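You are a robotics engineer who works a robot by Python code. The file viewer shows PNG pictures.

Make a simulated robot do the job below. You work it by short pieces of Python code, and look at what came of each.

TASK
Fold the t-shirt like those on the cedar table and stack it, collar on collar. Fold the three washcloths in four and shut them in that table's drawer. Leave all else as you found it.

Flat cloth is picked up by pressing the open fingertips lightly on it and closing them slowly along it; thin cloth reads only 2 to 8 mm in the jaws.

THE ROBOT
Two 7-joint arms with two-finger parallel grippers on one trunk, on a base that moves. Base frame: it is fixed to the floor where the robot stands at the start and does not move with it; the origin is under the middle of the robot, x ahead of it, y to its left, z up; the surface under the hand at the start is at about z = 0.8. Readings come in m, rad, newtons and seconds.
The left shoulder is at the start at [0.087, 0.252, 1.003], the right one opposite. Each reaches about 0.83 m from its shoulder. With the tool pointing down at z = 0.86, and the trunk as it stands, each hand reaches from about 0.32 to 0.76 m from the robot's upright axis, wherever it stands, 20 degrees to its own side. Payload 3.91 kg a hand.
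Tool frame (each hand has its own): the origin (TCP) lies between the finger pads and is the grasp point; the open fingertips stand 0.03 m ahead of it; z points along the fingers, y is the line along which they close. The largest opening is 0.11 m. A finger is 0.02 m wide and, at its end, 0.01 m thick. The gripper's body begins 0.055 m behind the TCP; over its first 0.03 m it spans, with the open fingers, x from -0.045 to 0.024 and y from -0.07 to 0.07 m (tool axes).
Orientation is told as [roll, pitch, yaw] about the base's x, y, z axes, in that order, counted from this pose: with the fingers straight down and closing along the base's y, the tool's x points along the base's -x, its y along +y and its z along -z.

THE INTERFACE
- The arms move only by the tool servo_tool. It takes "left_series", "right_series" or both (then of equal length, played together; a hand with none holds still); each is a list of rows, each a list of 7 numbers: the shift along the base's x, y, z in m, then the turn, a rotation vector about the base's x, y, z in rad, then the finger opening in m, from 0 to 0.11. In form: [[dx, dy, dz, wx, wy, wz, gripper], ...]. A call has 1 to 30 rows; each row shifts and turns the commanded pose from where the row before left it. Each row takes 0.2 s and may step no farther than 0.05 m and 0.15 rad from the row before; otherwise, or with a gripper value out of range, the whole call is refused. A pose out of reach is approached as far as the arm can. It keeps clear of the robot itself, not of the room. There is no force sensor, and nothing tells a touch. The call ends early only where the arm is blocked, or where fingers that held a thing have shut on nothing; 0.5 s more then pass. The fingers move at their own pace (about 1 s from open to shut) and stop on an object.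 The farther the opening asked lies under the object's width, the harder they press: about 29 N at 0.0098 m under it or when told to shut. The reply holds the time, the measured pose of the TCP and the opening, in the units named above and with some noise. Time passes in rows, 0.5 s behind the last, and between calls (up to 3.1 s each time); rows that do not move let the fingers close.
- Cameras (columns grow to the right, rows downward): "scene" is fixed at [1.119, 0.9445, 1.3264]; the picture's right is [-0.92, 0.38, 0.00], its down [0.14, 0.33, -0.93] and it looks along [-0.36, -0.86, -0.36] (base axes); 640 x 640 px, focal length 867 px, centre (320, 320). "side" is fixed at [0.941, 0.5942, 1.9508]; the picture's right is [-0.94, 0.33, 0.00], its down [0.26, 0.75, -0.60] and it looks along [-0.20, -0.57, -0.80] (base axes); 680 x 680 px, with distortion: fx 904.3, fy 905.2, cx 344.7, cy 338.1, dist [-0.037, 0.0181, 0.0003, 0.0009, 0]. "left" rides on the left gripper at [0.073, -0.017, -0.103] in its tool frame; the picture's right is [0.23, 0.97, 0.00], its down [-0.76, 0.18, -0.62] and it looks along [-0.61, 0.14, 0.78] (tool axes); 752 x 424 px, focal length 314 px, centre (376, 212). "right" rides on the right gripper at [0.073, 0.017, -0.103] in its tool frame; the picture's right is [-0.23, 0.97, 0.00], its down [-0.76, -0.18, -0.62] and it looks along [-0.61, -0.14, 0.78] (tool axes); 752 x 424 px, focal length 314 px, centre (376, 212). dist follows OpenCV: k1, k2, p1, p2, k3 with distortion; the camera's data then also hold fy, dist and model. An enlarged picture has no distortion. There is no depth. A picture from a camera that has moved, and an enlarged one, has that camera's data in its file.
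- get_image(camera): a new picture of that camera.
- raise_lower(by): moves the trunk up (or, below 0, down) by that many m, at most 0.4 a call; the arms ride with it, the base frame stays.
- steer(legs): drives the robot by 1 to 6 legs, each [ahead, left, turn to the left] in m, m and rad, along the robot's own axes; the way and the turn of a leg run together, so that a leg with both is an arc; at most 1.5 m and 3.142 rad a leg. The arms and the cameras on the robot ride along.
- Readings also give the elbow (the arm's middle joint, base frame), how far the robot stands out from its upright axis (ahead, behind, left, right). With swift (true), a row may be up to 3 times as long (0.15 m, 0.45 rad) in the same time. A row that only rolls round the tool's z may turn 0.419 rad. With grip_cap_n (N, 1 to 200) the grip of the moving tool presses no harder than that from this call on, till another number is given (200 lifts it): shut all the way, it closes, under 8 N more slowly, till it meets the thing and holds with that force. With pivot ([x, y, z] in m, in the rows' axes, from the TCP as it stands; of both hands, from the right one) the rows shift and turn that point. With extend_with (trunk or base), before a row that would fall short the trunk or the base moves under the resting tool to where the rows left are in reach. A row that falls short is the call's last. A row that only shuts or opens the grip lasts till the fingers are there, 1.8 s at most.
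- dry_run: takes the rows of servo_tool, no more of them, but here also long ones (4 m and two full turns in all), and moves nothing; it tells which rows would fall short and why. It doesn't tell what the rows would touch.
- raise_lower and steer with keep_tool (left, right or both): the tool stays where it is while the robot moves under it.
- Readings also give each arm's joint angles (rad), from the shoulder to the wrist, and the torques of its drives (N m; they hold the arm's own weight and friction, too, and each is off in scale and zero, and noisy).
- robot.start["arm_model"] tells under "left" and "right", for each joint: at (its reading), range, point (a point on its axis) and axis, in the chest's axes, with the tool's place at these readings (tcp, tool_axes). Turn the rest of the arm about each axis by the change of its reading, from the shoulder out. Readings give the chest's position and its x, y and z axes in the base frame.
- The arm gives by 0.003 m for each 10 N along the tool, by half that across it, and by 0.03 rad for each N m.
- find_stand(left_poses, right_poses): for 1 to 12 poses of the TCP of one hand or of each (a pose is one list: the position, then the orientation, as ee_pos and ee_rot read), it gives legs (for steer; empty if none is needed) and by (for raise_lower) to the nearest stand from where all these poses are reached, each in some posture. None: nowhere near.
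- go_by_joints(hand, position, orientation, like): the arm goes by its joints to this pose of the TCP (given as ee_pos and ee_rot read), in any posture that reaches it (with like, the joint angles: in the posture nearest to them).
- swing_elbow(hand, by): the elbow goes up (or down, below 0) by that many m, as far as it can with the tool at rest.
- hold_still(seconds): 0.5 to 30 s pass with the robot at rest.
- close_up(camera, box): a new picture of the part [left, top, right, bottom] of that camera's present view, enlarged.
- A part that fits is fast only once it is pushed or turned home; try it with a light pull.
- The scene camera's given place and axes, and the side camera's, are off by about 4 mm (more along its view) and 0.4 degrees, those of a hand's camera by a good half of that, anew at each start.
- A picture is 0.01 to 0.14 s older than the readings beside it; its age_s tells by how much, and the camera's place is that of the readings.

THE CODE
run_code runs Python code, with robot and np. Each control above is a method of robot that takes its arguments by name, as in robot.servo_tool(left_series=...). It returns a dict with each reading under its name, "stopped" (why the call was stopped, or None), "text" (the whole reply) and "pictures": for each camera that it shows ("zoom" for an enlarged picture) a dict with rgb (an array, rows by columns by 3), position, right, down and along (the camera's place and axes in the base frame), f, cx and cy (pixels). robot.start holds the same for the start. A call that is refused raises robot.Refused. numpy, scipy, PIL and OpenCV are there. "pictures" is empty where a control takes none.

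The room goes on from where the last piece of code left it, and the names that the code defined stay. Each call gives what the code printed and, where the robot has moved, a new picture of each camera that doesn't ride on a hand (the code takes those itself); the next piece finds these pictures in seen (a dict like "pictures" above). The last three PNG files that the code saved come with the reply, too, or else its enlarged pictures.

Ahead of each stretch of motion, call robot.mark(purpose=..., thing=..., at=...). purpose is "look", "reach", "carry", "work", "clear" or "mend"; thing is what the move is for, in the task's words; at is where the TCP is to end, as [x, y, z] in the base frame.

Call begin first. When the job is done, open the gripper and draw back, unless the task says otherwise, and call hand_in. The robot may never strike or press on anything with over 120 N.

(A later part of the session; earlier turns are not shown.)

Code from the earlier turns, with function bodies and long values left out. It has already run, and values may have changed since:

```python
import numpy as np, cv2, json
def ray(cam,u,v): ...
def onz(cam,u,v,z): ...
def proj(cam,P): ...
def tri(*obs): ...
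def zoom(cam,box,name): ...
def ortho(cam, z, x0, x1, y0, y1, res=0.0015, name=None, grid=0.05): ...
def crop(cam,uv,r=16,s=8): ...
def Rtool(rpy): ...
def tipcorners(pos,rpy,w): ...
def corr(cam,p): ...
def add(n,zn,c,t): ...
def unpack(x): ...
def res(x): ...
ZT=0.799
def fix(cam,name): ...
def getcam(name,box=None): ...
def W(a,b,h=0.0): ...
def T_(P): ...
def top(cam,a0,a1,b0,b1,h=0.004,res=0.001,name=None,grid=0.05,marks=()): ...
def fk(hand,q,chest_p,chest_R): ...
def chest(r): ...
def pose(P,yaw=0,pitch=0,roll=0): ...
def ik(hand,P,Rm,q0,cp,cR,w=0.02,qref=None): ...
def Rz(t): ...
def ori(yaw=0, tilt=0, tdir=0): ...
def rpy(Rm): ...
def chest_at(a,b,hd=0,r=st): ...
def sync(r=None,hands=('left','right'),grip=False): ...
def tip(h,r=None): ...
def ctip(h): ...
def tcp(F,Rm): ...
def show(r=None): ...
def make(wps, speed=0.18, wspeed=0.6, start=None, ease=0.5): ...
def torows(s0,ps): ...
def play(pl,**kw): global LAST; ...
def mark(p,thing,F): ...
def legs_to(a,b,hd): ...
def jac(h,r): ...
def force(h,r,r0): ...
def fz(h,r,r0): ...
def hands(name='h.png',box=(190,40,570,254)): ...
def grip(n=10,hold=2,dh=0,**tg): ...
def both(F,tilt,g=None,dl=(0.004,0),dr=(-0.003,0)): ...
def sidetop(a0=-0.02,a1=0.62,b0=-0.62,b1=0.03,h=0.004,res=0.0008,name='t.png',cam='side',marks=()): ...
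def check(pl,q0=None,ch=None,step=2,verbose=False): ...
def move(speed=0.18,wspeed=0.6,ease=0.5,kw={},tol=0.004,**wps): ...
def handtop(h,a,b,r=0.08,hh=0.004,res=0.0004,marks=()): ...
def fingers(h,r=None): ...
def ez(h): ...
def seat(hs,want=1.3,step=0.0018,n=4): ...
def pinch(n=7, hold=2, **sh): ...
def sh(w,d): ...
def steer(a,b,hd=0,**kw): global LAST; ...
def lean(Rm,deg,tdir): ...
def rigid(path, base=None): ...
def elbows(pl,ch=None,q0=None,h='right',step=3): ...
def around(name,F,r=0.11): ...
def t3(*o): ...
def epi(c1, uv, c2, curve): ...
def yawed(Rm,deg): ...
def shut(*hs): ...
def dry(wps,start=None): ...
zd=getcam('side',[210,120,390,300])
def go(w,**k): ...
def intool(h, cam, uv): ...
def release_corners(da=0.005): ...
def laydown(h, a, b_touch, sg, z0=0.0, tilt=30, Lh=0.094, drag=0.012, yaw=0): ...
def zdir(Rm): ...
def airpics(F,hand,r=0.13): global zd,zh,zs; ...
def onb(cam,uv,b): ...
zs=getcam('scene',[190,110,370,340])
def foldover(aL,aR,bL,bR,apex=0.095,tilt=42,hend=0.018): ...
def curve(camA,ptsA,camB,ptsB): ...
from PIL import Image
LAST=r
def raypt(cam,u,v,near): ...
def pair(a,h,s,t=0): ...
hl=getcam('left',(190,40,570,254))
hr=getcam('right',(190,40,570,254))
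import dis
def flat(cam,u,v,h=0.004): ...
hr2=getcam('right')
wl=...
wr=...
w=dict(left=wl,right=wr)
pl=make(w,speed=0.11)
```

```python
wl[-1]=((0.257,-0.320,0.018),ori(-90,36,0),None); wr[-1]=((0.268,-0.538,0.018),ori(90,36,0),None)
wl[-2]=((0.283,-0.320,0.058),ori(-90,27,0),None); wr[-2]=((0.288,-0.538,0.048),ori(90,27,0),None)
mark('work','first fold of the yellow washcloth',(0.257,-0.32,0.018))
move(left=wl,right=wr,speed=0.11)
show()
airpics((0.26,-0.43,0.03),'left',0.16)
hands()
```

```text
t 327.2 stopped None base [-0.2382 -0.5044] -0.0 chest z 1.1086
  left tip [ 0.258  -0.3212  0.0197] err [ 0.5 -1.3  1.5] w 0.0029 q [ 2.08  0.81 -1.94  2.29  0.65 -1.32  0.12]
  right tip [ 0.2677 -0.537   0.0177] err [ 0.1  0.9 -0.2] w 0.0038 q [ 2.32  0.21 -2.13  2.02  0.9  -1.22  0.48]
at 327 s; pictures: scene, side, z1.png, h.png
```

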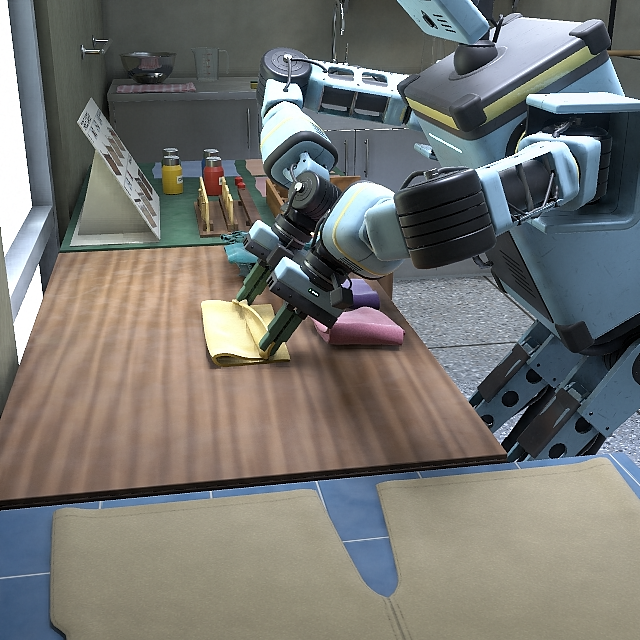

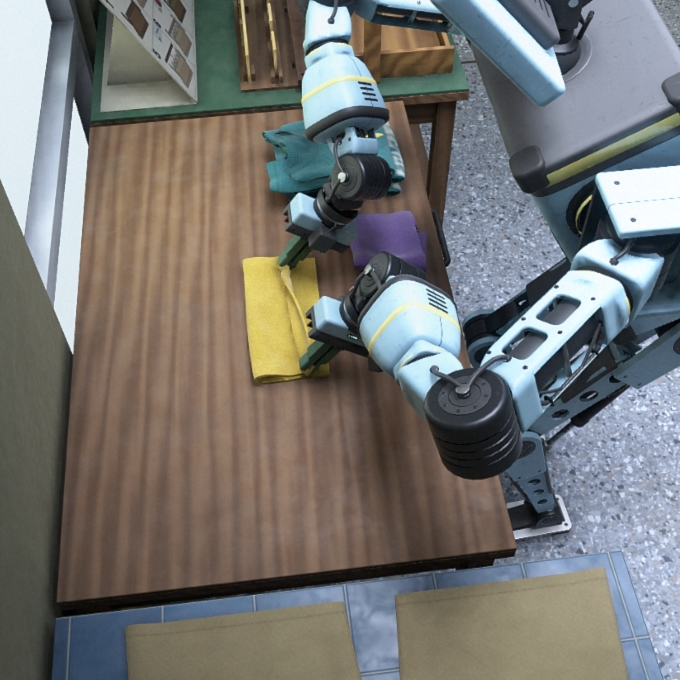

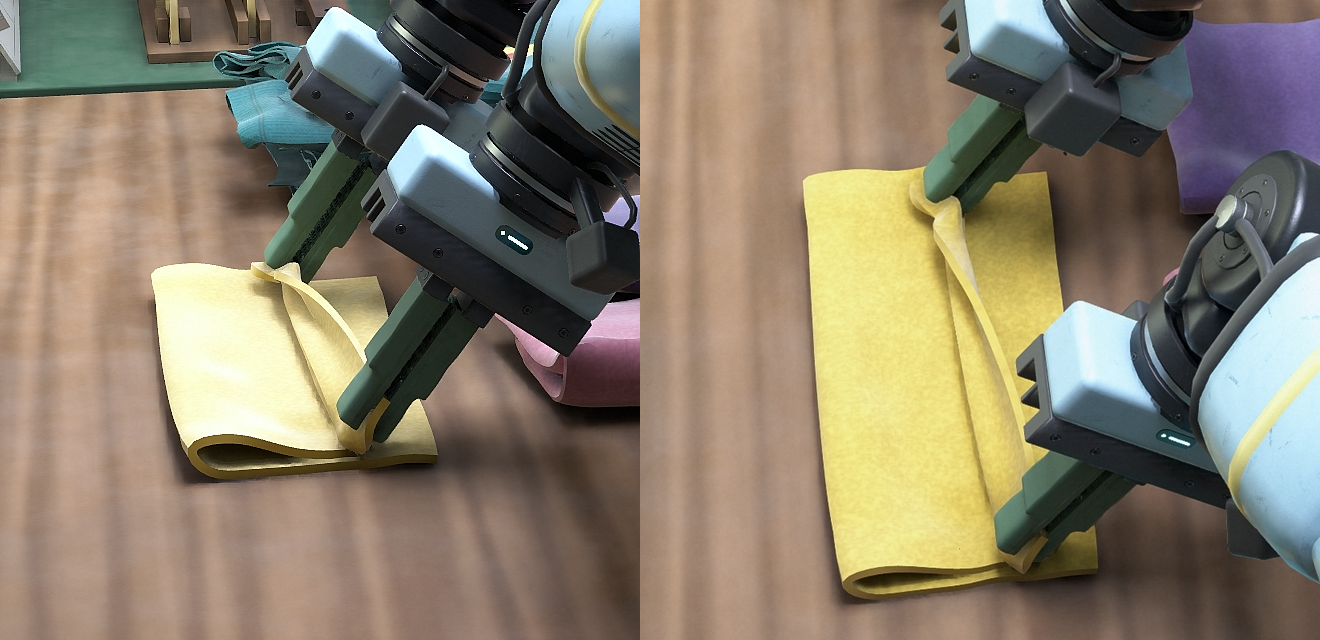

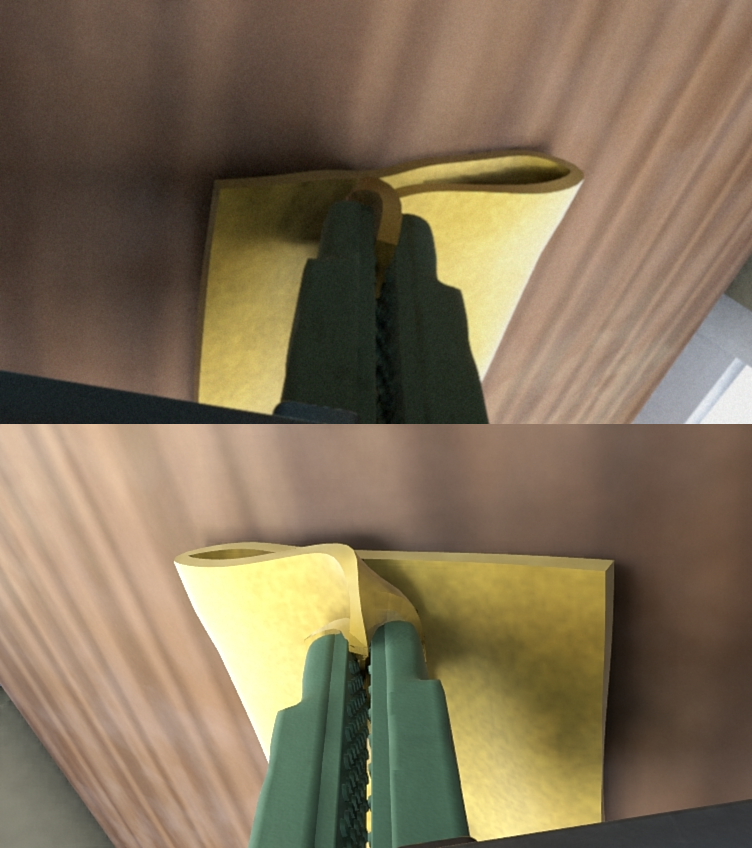

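```python
wl_,wr_=release_corners(0.005)
for x in wl_+wr_: print(np.round(x[0],4),None if x[1] is None else np.round(zdir(x[1]),2),x[2])
print(flat(zd,843-0,585,0.01) if False else flat(zd,203,585,0.011),flat(zd,165,180,0.011))
print(flat(zd,457,570),flat(zd,407,172))
z=around('scene',(0.265,-0.54,0.025),0.045); Image.fromarray(z['rgb']).save('z2.png')
z=getcam('right',(310,90,450,170)); Image.fromarray(z['rgb']).save('z3.png')
```

```text
[ 0.262 -0.322  0.023] None 0.016
[ 0.2444 -0.322   0.0503] None 0.02
[ 0.273 -0.536  0.023] None 0.016
[ 0.2554 -0.536   0.0503] None 0.02
[ 0.3348 -0.3126  0.011 ] [ 0.3377 -0.5597  0.011 ]
[ 0.2198 -0.311   0.004 ] [ 0.2169 -0.556   0.004 ]
at 327 s; pictures: z2.png, z3.png
```

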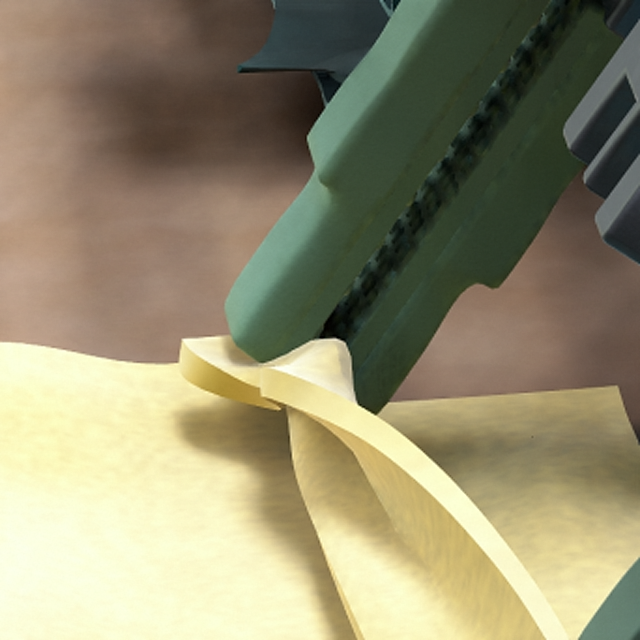

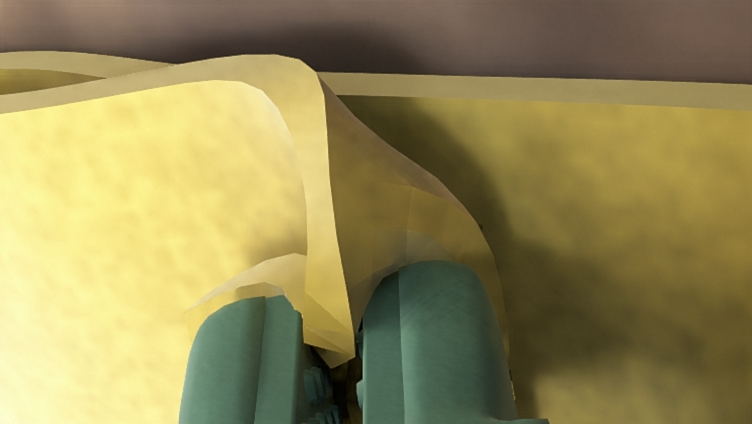

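```python
wl_=[((0.260,-0.322,0.023),None,0.016),((0.243,-0.322,0.046),None,0.02),((0.228,-0.324,0.072),None,0.025)]
wr_=[((0.271,-0.537,0.023),None,0.016),((0.251,-0.537,0.037),None,0.02),((0.232,-0.540,0.070),None,0.025)]
mark('clear','yellow washcloth corners',(0.228,-0.324,0.072))
move(left=wl_[:1],right=wr_[:1],speed=0.02)
move(left=wl_[1:],right=wr_[1:],speed=0.08)
show()
airpics((0.27,-0.43,0.02),'left',0.16)
hands()
```

```text
t 330.5 stopped None base [-0.2382 -0.5044] -0.0 chest z 1.1088
  left tip [ 0.2286 -0.3235  0.0721] err [0.6 0.4 0. ] w 0.023 q [ 2.17  0.85 -1.86  2.44  0.79 -1.43  0.13]
  right tip [ 0.2318 -0.5393  0.07  ] err [-0.1  0.8 -0.1] w 0.0249 q [ 2.43  0.23 -2.05  2.18  1.01 -1.32  0.52]
at 330 s; pictures: scene, side, z1.png, h.png
```

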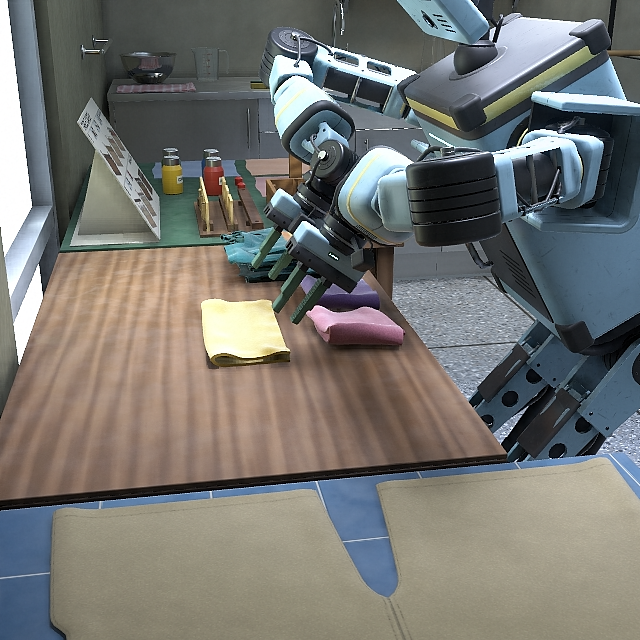

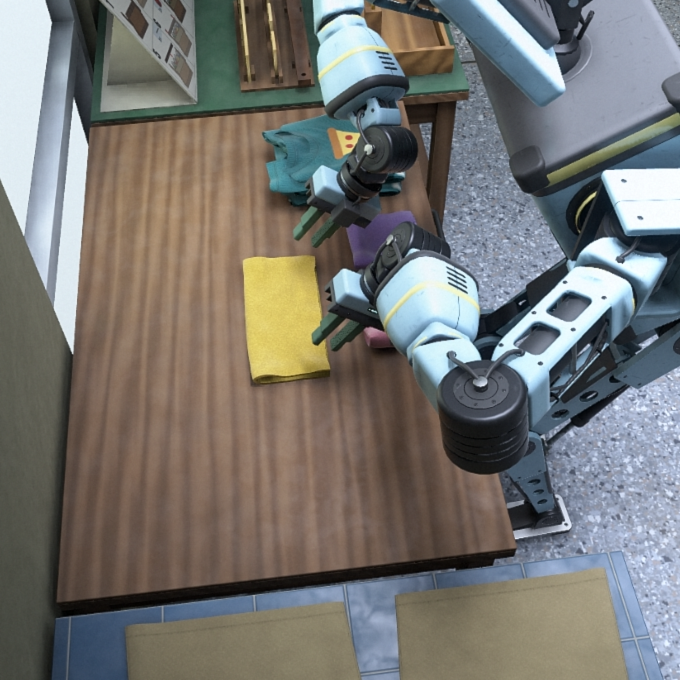

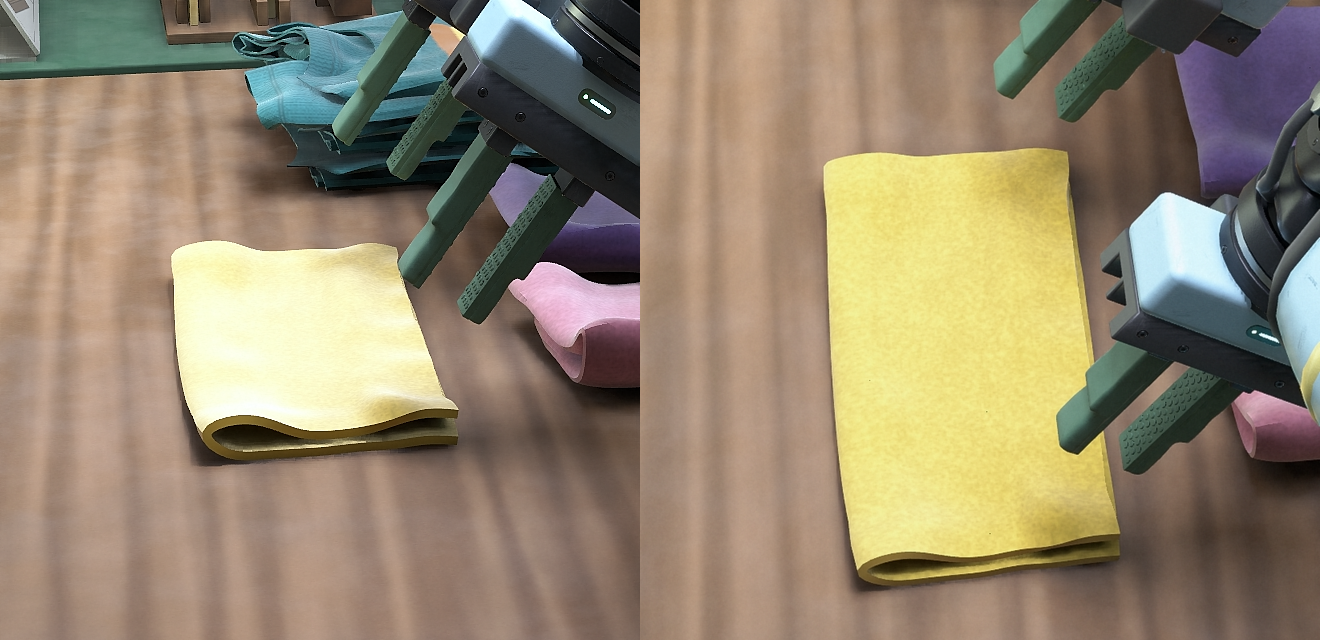

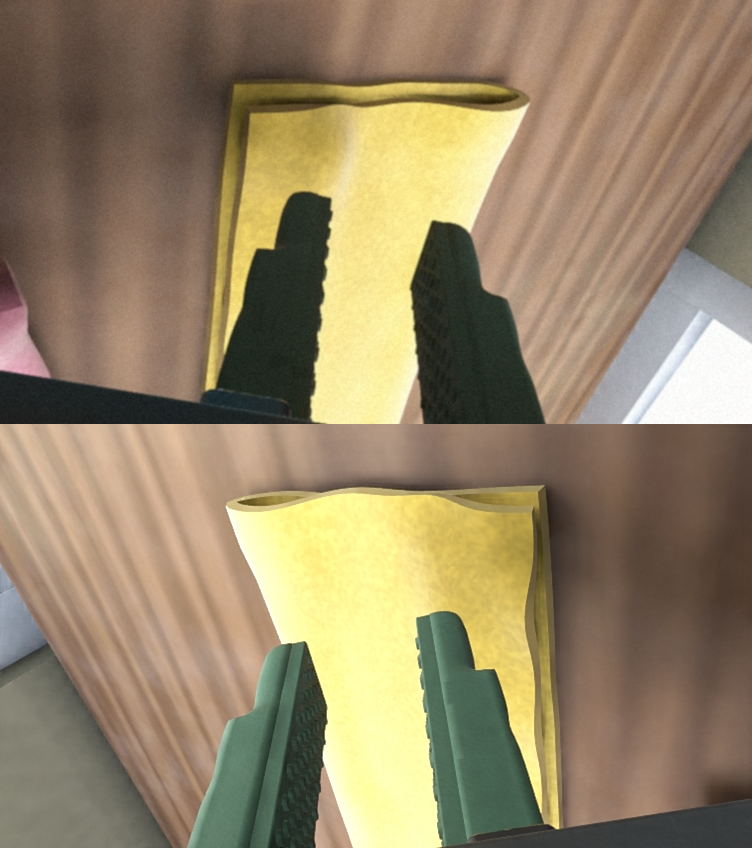

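```python
hl=getcam('left',(190,40,570,254))
print(flat(hl,233,85,0.004),flat(hl,250,112,0.010),flat(hl,528,99,0.012))
print(flat(zd,479,535,0.012),flat(zd,427,152,0.012),flat(zd,185,165,0.014),flat(zd,217,570,0.014))
dis.dis(pinch)
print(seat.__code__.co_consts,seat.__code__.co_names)
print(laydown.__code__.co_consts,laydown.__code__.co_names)
try:
    for x in laydown('left',0.2,-0.5,1): print(np.round(x[0],4),None if x[1] is None else np.round(zdir(x[1]),2),x[2])
except Exception as e: print(e)
```

```text
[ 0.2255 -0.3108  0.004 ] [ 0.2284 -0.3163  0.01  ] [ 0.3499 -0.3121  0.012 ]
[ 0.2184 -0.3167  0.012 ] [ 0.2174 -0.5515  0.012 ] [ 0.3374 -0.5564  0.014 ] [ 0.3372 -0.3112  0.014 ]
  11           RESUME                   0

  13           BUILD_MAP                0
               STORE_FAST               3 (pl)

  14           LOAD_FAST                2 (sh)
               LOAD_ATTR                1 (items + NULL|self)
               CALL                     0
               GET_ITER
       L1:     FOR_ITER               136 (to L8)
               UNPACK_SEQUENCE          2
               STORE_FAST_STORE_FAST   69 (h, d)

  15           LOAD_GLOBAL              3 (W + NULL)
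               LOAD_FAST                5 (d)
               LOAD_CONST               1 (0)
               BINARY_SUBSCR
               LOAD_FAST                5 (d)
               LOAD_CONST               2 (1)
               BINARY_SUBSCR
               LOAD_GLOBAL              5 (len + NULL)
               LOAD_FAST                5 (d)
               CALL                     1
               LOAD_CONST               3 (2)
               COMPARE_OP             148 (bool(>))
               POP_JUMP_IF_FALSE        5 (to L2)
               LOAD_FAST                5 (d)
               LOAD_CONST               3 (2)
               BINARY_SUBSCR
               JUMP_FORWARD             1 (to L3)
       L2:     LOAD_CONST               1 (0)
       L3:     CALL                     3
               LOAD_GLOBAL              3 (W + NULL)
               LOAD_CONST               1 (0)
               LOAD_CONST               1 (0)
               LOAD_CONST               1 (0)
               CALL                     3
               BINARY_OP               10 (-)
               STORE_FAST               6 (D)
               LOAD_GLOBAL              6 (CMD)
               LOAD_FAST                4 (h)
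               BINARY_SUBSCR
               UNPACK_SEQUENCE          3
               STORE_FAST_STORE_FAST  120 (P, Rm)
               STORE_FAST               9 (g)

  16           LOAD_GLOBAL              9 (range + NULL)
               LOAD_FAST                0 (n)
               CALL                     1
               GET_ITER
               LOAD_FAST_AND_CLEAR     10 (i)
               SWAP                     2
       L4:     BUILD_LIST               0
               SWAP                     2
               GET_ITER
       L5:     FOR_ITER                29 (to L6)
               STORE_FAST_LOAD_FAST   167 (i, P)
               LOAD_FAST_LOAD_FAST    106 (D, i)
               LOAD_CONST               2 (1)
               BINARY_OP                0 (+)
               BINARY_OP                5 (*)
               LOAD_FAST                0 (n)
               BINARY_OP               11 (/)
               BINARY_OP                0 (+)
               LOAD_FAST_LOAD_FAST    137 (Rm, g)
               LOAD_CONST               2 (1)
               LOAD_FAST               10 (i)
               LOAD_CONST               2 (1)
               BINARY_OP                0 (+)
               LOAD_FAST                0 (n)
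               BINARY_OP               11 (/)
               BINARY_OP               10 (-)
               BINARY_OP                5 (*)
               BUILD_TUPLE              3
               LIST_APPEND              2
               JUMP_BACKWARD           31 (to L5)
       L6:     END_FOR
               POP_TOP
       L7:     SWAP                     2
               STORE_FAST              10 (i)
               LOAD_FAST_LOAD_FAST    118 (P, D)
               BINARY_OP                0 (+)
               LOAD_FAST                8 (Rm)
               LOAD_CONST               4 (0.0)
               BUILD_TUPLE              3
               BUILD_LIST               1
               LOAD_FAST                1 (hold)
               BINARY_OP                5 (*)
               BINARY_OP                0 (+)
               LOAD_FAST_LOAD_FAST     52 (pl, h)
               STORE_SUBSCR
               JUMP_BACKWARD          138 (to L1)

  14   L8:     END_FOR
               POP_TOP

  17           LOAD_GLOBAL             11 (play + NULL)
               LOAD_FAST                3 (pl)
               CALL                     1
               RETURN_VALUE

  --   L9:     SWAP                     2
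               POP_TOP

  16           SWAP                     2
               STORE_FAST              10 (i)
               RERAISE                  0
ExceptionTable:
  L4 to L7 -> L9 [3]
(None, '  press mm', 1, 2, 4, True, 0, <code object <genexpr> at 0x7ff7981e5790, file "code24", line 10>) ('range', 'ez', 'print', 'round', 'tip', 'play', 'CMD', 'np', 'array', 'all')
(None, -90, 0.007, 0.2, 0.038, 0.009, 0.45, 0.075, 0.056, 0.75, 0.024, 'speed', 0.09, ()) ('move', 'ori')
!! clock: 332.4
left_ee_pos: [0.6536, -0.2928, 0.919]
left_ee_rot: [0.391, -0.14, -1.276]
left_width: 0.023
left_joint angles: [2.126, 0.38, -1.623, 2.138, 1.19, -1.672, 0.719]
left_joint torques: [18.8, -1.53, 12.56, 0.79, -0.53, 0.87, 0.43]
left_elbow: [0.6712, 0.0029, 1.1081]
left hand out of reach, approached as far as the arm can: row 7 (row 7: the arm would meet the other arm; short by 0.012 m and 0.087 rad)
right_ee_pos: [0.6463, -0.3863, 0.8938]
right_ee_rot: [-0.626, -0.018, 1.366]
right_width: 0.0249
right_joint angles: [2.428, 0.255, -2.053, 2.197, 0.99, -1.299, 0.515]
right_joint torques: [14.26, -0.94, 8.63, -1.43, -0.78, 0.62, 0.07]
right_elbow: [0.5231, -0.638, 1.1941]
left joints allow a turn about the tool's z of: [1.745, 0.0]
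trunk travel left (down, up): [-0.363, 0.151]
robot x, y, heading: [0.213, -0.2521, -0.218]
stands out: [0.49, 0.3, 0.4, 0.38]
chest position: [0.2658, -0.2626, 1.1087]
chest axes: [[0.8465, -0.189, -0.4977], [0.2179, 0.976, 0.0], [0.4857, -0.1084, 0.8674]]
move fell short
at 332 s; pictures: scene, side, 503_zoom.png
```

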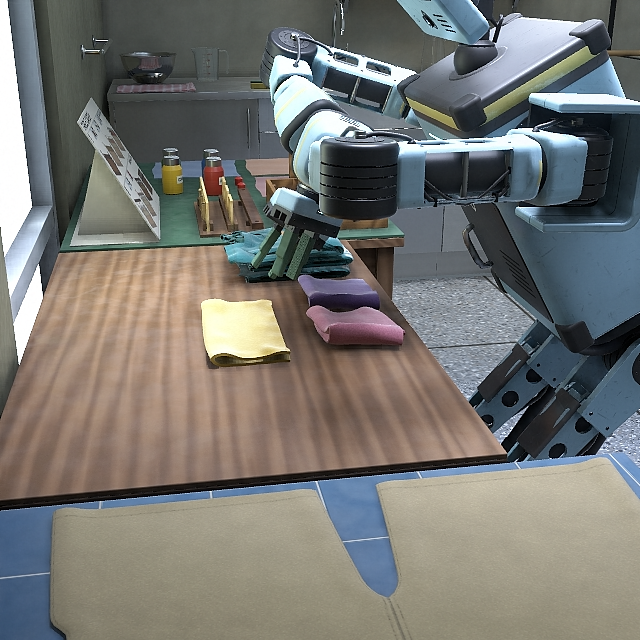

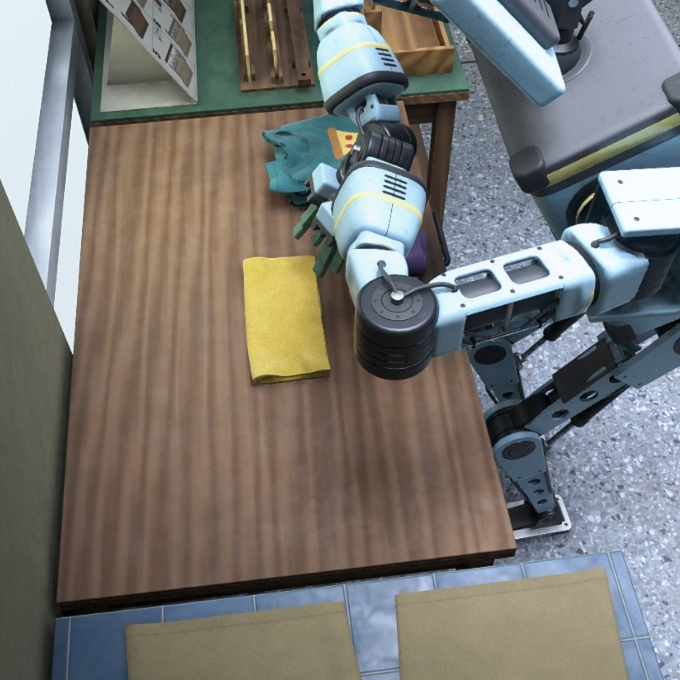

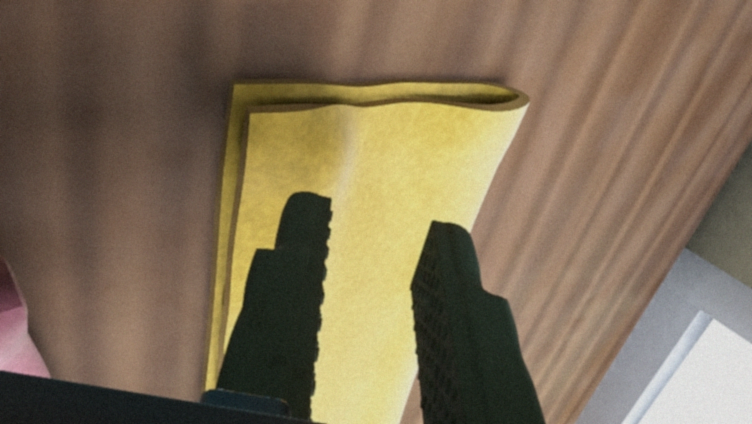

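```python
show()
print(ctip('left'),ctip('right'))
airpics((0.19,-0.49,0.14),'left',0.16)
print(T_(LAST['left_elbow']),T_(LAST['right_elbow']))
```

```text
t 332.4 stopped None base [-0.2382 -0.5044] -0.0 chest z 1.1087
  left tip [ 0.2127 -0.447   0.0925] err [0. 0. 0.] w 0.023 q [ 2.13  0.38 -1.62  2.14  1.19 -1.67  0.72]
  right tip [ 0.2314 -0.5414  0.0705] err [-1.  -1.9  0.5] w 0.0249 q [ 2.43  0.26 -2.05  2.2   0.99 -1.3   0.52]
[ 0.2127 -0.447   0.0925] [ 0.232 -0.54   0.07 ]
[ 0.1543 -0.1566  0.3091] [ 0.1478 -0.8144  0.3951]
at 332 s; pictures: z1.png, h.png
```

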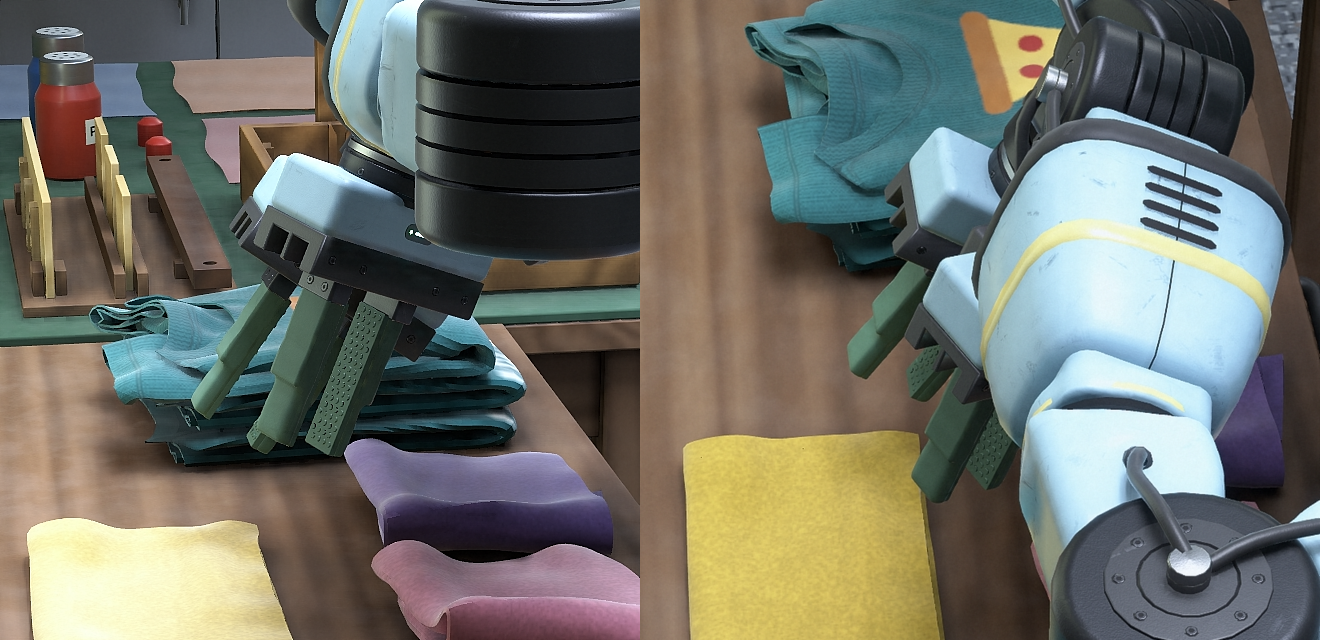

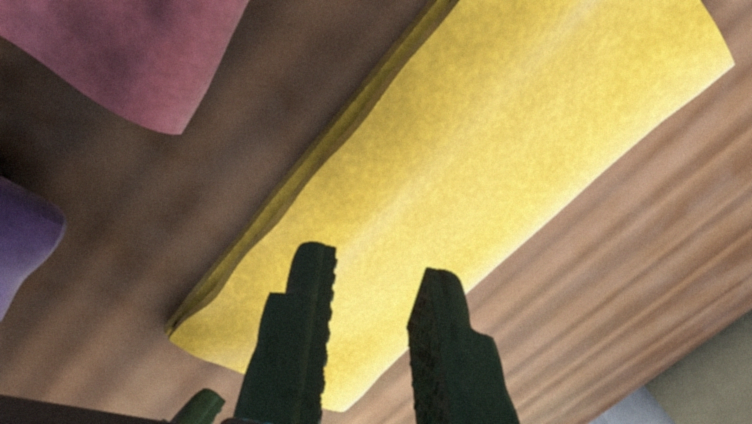

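```python
w=dict(right=[((0.215,-0.585,0.12),ori(90,38,0),0.03),((0.17,-0.66,0.21),ori(90,50,0),0.04)],
       left=[((0.235,-0.428,0.095),ori(-55,16,0),0.035),((0.284,-0.4315,0.035),ori(0),0.062)])
ok=dry(w); print(ok)
pl=make(w,speed=0.12)
for h in ('left','right'): print(h, elbows(pl,h=h))
if ok:
    mark('mend','hands apart, then middle of the yellow washcloth',(0.284,-0.4315,0.035))
    move(**w,speed=0.12)
    show(); print(T_(LAST['left_elbow']),T_(LAST['right_elbow']))
    hl=getcam('left'); Image.fromarray(hl['rgb']).save('hl.png')
```

```text
right hand would fall short: row 2 (row 2: joint 4 at its end (1 is at the shoulder); short by 0.072 m and 0.122 rad; the last pose is in reach with the trunk moved by 0.15 m; with extend_with the robot looks for a place from which the rows are in reach)
False
left [[ 0.1527 -0.1532  0.3139]
 [ 0.1415 -0.1219  0.3107]
 [ 0.146  -0.1328  0.3057]
 [ 0.1499 -0.1438  0.2923]
 [ 0.1518 -0.1523  0.275 ]
 [ 0.1521 -0.153   0.2758]]
right [[ 0.1478 -0.8135  0.3932]
 [ 0.1267 -0.8603  0.418 ]
 [ 0.1026 -0.8977  0.4351]
 [ 0.076  -0.91    0.4681]
 [ 0.0491 -0.9107  0.501 ]
 [ 0.0385 -0.9038  0.5167]]
at 332 s; pictures: scene, side
```

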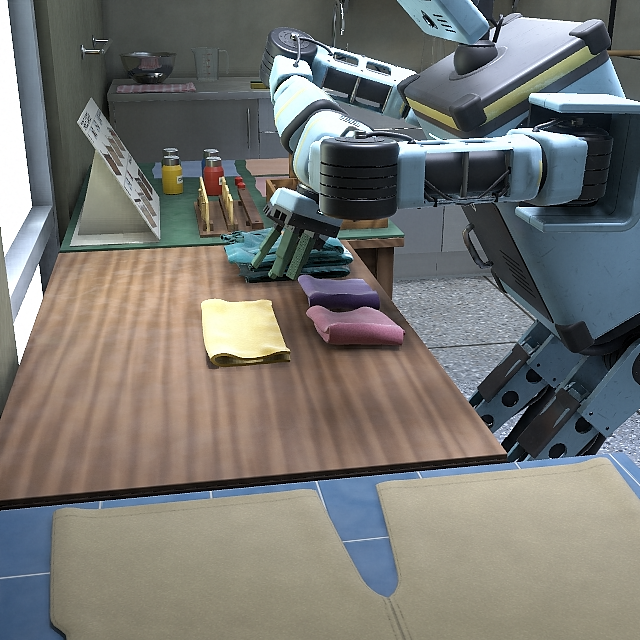

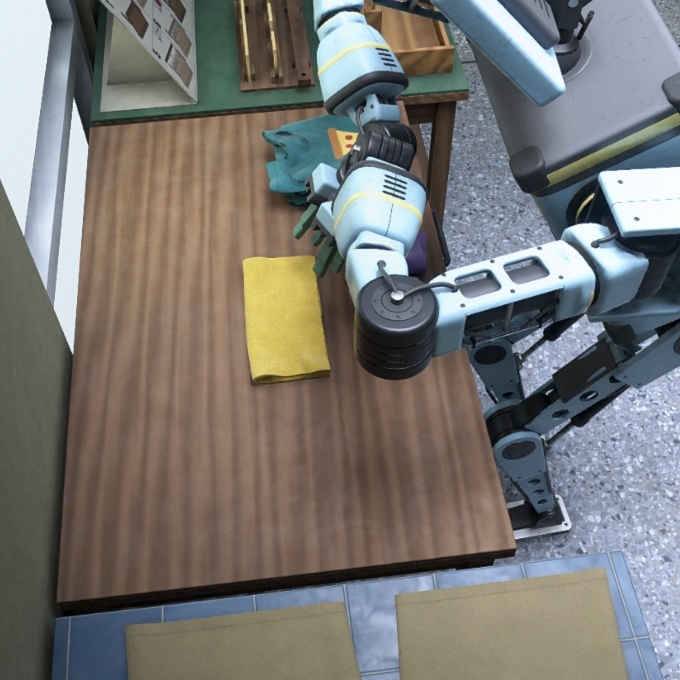

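```python
w=dict(right=[((0.24,-0.595,0.115),ori(90,37,0),0.03),((0.265,-0.68,0.17),ori(90,40,0),0.04)],
       left=[((0.235,-0.428,0.095),ori(-55,16,0),0.035),((0.284,-0.4315,0.035),ori(0),0.062)])
ok=dry(w); print(ok)
pl=make(w,speed=0.12)
for h in ('left','right'): print(h, elbows(pl,h=h))
if ok:
    mark('mend','hands apart, then middle of the yellow washcloth',(0.284,-0.4315,0.035))
    move(**w,speed=0.12)
    show(); print(T_(LAST['left_elbow']),T_(LAST['right_elbow']))
    hl=getcam('left'); Image.fromarray(hl['rgb']).save('hl.png')
```

```text
every row is in reach
True
left [[ 0.1527 -0.1533  0.3139]
 [ 0.1416 -0.1222  0.311 ]
 [ 0.1459 -0.1326  0.3059]
 [ 0.1498 -0.1436  0.2924]
 [ 0.1518 -0.1522  0.275 ]
 [ 0.1521 -0.153   0.2758]]
right [[ 0.1477 -0.8146  0.3929]
 [ 0.1238 -0.8732  0.4128]
 [ 0.0976 -0.92    0.4188]
 [ 0.0731 -0.9552  0.4169]
 [ 0.0607 -0.9729  0.4099]
 [ 0.0611 -0.975   0.4048]]
t 335.8 stopped None base [-0.2382 -0.5044] -0.0 chest z 1.1085
  left tip [ 0.2844 -0.433   0.0354] err [ 0.4 -1.7  0.4] w 0.0629 q [ 1.94  0.38 -1.5   1.59  1.44 -1.6   1.22]
  right tip [ 0.2653 -0.68    0.1701] err [0.5 0.1 0.2] w 0.0393 q [ 2.62  0.78 -2.    2.34  1.09 -1.28  0.09]
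[ 0.151  -0.1564  0.2539] [ 0.0592 -0.9701  0.419 ]
at 336 s; pictures: scene, side, hl.png
```

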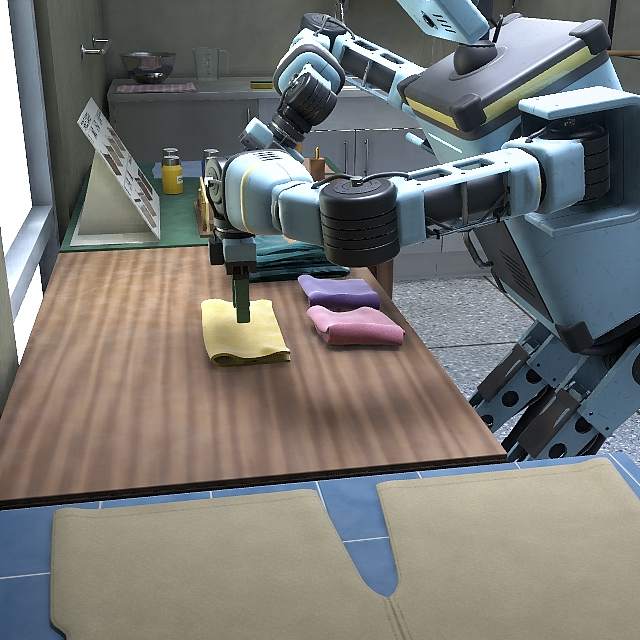

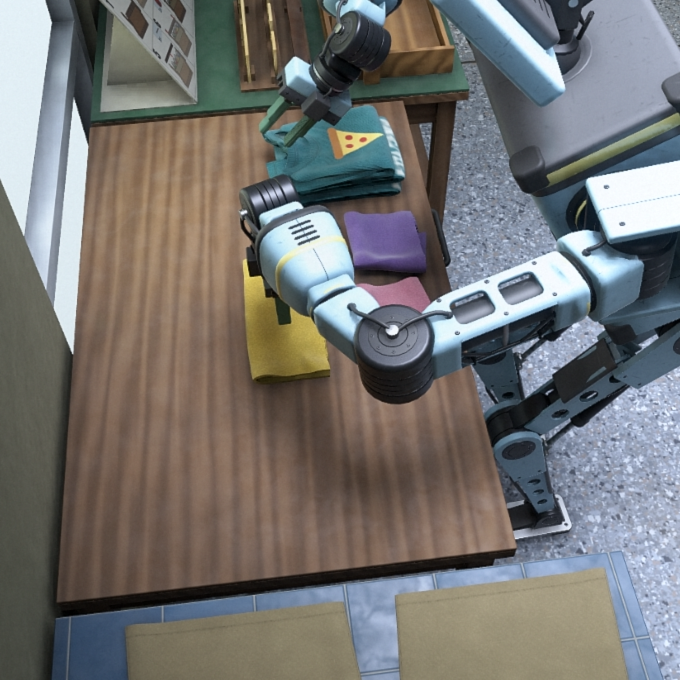

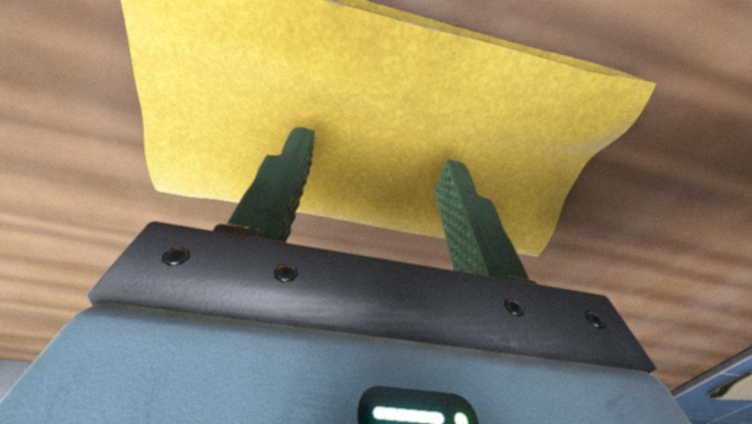

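```python
print(flat(hl,655,84,0.012),flat(hl,538,256,0.018),flat(hl,156,190,0.018),flat(hl,122,5,0.012))
print(flat(hl,590,157,0.008),flat(hl,140,100,0.008),flat(hl,345,218,0.018),flat(hl,400,20,0.008))
dis.dis(seat)
```

```text
LOAD_GLOBAL              5 (print + NULL)
                LOAD_CONST               1 ('  press mm')
                LOAD_FAST                0 (hs)
                GET_ITER
                LOAD_FAST_AND_CLEAR      5 (h)
                SWAP                     2
        L8:     BUILD_MAP                0
                SWAP                     2
                GET_ITER
        L9:     FOR_ITER                24 (to L10)
                STORE_FAST_LOAD_FAST    85 (h, h)
                LOAD_GLOBAL              7 (round + NULL)
                LOAD_GLOBAL              3 (ez + NULL)
                LOAD_FAST                5 (h)
                CALL                     1
                LOAD_CONST               2 (1)
                CALL                     2
                MAP_ADD                  2
                JUMP_BACKWARD           26 (to L9)
       L10:     END_FOR
                POP_TOP
       L11:     SWAP                     2
                STORE_FAST               5 (h)
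                LOAD_FAST                0 (hs)
                GET_ITER
                LOAD_FAST_AND_CLEAR      5 (h)
                SWAP                     2
       L12:     BUILD_MAP                0
                SWAP                     2
                GET_ITER
       L13:     FOR_ITER                27 (to L14)
                STORE_FAST_LOAD_FAST    85 (h, h)
                LOAD_GLOBAL              7 (round + NULL)
                LOAD_GLOBAL              9 (tip + NULL)
                LOAD_FAST                5 (h)
                CALL                     1
                LOAD_CONST               3 (2)
                BINARY_SUBSCR
                LOAD_CONST               4 (4)
                CALL                     2
                MAP_ADD                  2
                JUMP_BACKWARD           29 (to L13)
       L14:     END_FOR
                POP_TOP
       L15:     SWAP                     2
                STORE_FAST               5 (h)
                CALL                     3
                POP_TOP

   7            LOAD_FAST                6 (need)
                TO_BOOL
                POP_JUMP_IF_TRUE         2 (to L16)
                POP_TOP
                RETURN_CONST             5 (True)

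   8   L16:     LOAD_GLOBAL             11 (play + NULL)
                LOAD_FAST                6 (need)
                GET_ITER
                LOAD_FAST_AND_CLEAR      5 (h)
                SWAP                     2
       L17:     BUILD_MAP                0
                SWAP                     2
                GET_ITER
       L18:     FOR_ITER                64 (to L19)
                STORE_FAST_LOAD_FAST    85 (h, h)
                LOAD_GLOBAL             12 (CMD)
                LOAD_FAST                5 (h)
                BINARY_SUBSCR
                LOAD_CONST               6 (0)
                BINARY_SUBSCR
                LOAD_GLOBAL             14 (np)
                LOAD_ATTR               17 (array + NULL|self)
                LOAD_CONST               6 (0)
                LOAD_CONST               6 (0)
                LOAD_FAST                2 (step)
                BUILD_LIST               3
                CALL                     1
                BINARY_OP               10 (-)
                LOAD_GLOBAL             12 (CMD)
                LOAD_FAST                5 (h)
                BINARY_SUBSCR
                LOAD_CONST               2 (1)
                BINARY_SUBSCR
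                LOAD_GLOBAL             12 (CMD)
                LOAD_FAST                5 (h)
                BINARY_SUBSCR
                LOAD_CONST               3 (2)
                BINARY_SUBSCR
                BUILD_TUPLE              3
                BUILD_LIST               1
                MAP_ADD                  2
                JUMP_BACKWARD           66 (to L18)
       L19:     END_FOR
                POP_TOP
       L20:     SWAP                     2
                STORE_FAST               5 (h)
                CALL                     1
                POP_TOP
                JUMP_BACKWARD          224 (to L1)

   4   L21:     END_FOR
                POP_TOP

   9            LOAD_GLOBAL              5 (print + NULL)
                LOAD_CONST               1 ('  press mm')
                LOAD_FAST                0 (hs)
                GET_ITER
                LOAD_FAST_AND_CLEAR      5 (h)
                SWAP                     2
       L22:     BUILD_MAP                0
                SWAP                     2
                GET_ITER
       L23:     FOR_ITER                24 (to L24)
                STORE_FAST_LOAD_FAST    85 (h, h)
                LOAD_GLOBAL              7 (round + NULL)
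                LOAD_GLOBAL              3 (ez + NULL)
                LOAD_FAST                5 (h)
                CALL                     1
                LOAD_CONST               2 (1)
                CALL                     2
                MAP_ADD                  2
                JUMP_BACKWARD           26 (to L23)
       L24:     END_FOR
                POP_TOP
       L25:     SWAP                     2
                STORE_FAST               5 (h)
                CALL                     2
                POP_TOP

  10            LOAD_GLOBAL             19 (all + NULL)
                LOAD_FAST                1 (want)
                BUILD_TUPLE              1
                LOAD_CONST               7 (<code object <genexpr> at 0x7ff7981e5790, file "code24", line 10>)
                MAKE_FUNCTION
                SET_FUNCTION_ATTRIBUTE   8 (closure)
                LOAD_FAST                0 (hs)
                GET_ITER
                CALL                     0
                CALL                     1
                RETURN_VALUE

  --   L26:     SWAP                     2
                POP_TOP

   5            SWAP                     2
                STORE_FAST               5 (h)
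                RERAISE                  0

  --   L27:     SWAP                     2
                POP_TOP

   6            SWAP                     2
                STORE_FAST               5 (h)
                RERAISE                  0

  --   L28:     SWAP                     2
                POP_TOP

   6            SWAP                     2
                STORE_FAST               5 (h)
                RERAISE                  0

  --   L29:     SWAP                     2
                POP_TOP

   8            SWAP                     2
                STORE_FAST               5 (h)
                RERAISE                  0

  --   L30:     SWAP                     2
                POP_TOP

   9            SWAP                     2
                STORE_FAST               5 (h)
                RERAISE                  0
ExceptionTable:
  L2 to L4 -> L26 [3]
  L5 to L7 -> L26 [3]
  L8 to L11 -> L27 [6]
  L12 to L15 -> L28 [7]
  L17 to L20 -> L29 [5]
  L22 to L25 -> L30 [5]

Disassembly of <code object <genexpr> at 0x7ff7981e5790, file "code24", line 10>:
  --           COPY_FREE_VARS           1

  10           RETURN_GENERATOR
               POP_TOP
       L1:     RESUME                   0
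               LOAD_FAST                0 (.0)
               GET_ITER
       L2:     FOR_ITER                19 (to L3)
               STORE_FAST               1 (h)
               LOAD_GLOBAL              1 (ez + NULL)
               LOAD_FAST                1 (h)
               CALL                     1
               LOAD_DEREF               2 (want)
               COMPARE_OP             172 (>=)
               YIELD_VALUE              0
               RESUME                   5
               POP_TOP
               JUMP_BACKWARD           21 (to L2)
       L3:     END_FOR
               POP_TOP
               RETURN_CONST             0 (None)

  --   L4:     CALL_INTRINSIC_1         3 (INTRINSIC_STOPITERATION_ERROR)
               RERAISE                  1
ExceptionTable:
  L1 to L4 -> L4 [0] lasti
at 336 s; pictures: none, as the robot has not moved
```

```python
print(flat(hl,655,84,0.012),flat(hl,538,256,0.018),flat(hl,156,190,0.018),flat(hl,122,5,0.012))
print(flat(hl,590,157,0.008),flat(hl,140,100,0.008),flat(hl,345,218,0.018),flat(hl,400,20,0.008))
```

```text
[ 0.2249 -0.3083  0.012 ] [ 0.3384 -0.3056  0.018 ] [ 0.3392 -0.5479  0.018 ] [ 0.2491 -0.5483  0.012 ]
[ 0.2676 -0.3103  0.008 ] [ 0.2913 -0.5521  0.008 ] [ 0.3352 -0.4394  0.018 ] [ 0.2281 -0.4344  0.008 ]
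at 336 s; pictures: none, as the robot has not moved
```

```python
mark('reach','middle of the yellow washcloth',(0.283,-0.428,0.005))
move(left=[((0.283,-0.428,0.005),ori(0),0.062)],speed=0.05,tol=0.008)
print(seat(['left']))
show()
pinch(n=10,left=(0,-0.015))
show()
airpics((0.28,-0.44,0.03),'left',0.16)
```

```text
press mm {'left': np.float64(2.6)} {'left': np.float64(0.0076)}
True
t 337.6 stopped None base [-0.2382 -0.5043] -0.0 chest z 1.1093
  left tip [ 0.2837 -0.4297  0.0076] err [ 0.6 -2.   2.6] w 0.0619 q [ 1.91  0.39 -1.54  1.59  1.41 -1.54  1.21]
  right tip [ 0.2648 -0.6798  0.1701] err [-0.   0.4  0.2] w 0.0393 q [ 2.62  0.78 -2.    2.34  1.09 -1.28  0.1 ]
t 340.1 stopped None base [-0.2382 -0.5044] -0.0 chest z 1.1093
  left tip [ 0.2839 -0.444   0.0079] err [ 0.9 -1.4  2.9] w 0.0112 q [ 1.91  0.35 -1.54  1.56  1.41 -1.55  1.22]
  right tip [ 0.2644 -0.6795  0.17  ] err [-0.3  0.8  0.1] w 0.0393 q [ 2.62  0.78 -2.    2.35  1.09 -1.28  0.1 ]
at 340 s; pictures: scene, side, z1.png, h.png
```

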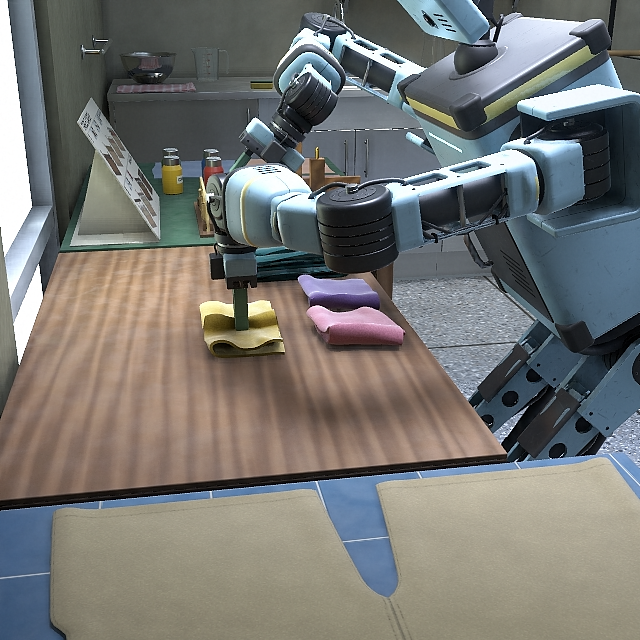

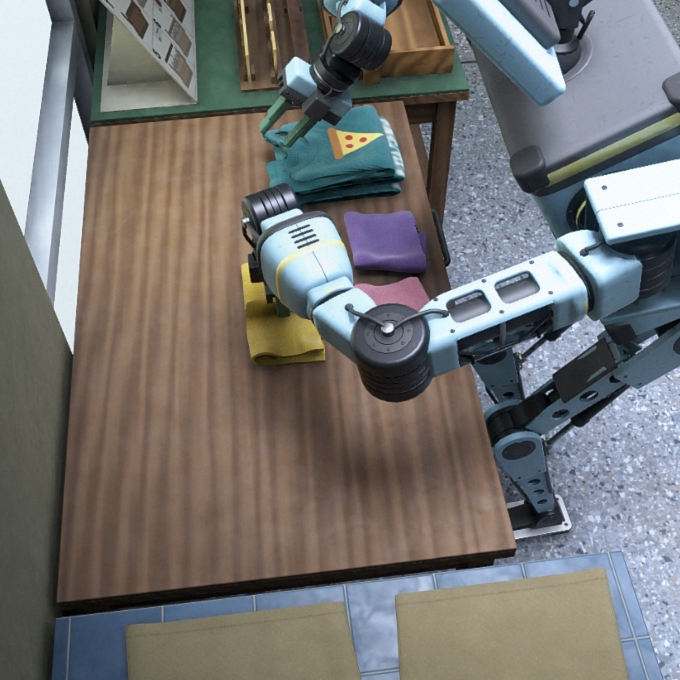

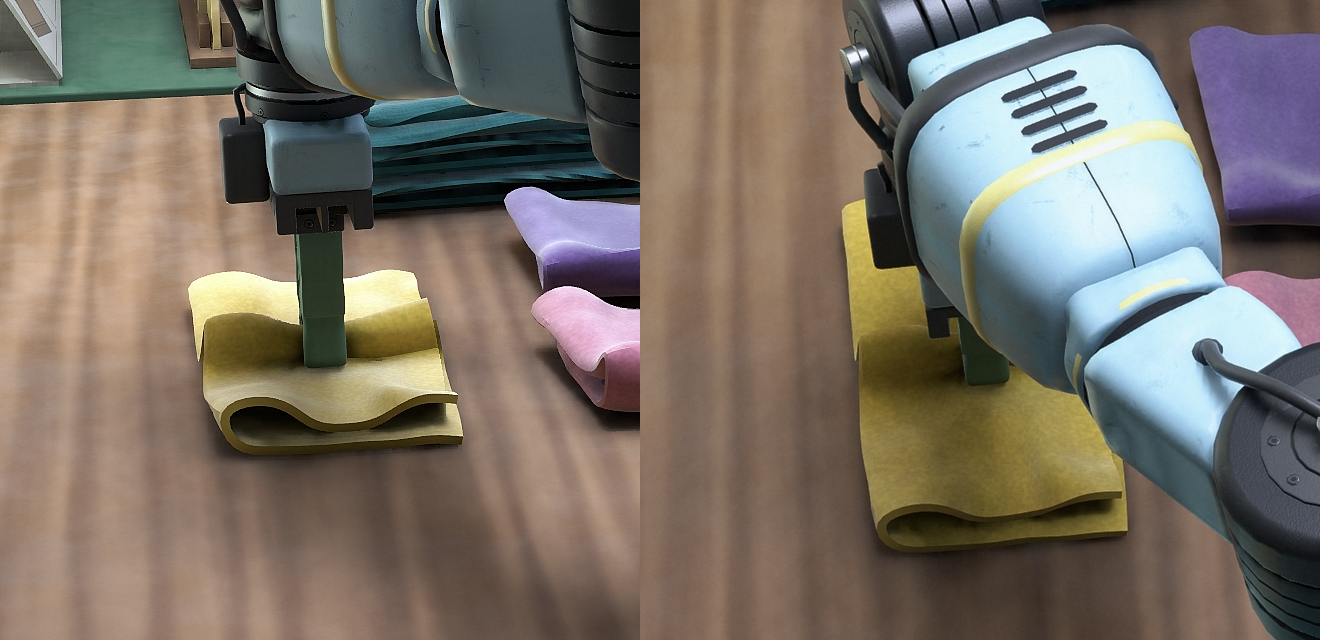

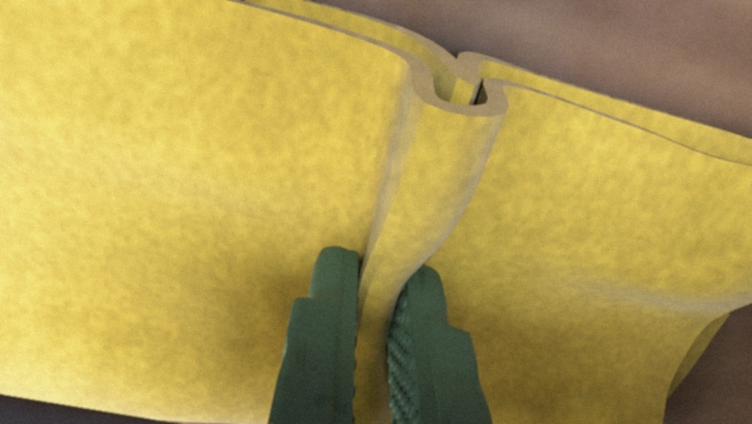

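```python
mark('work','second fold of the yellow washcloth',(0.283,-0.44,0.185))
w=dict(left=[((0.283,-0.443,0.10),ori(0),0.0),((0.275,-0.43,0.185),ori(0),0.0)])
print(dry(w))
move(**w,speed=0.11)
show()
airpics((0.275,-0.43,0.13),'left',0.12)
```

```text
every row is in reach
True
t 342.8 stopped None base [-0.2382 -0.5044] -0.0 chest z 1.1099
  left tip [ 0.2754 -0.4321  0.1855] err [ 0.2 -2.4  0.5] w 0.0106 q [ 2.22  0.37 -1.43  1.59  1.7  -1.77  1.24]
  right tip [ 0.2646 -0.6795  0.1699] err [-0.1  0.7  0. ] w 0.0393 q [ 2.62  0.78 -2.    2.35  1.09 -1.28  0.1 ]
at 343 s; pictures: scene, side, z1.png, h.png
```

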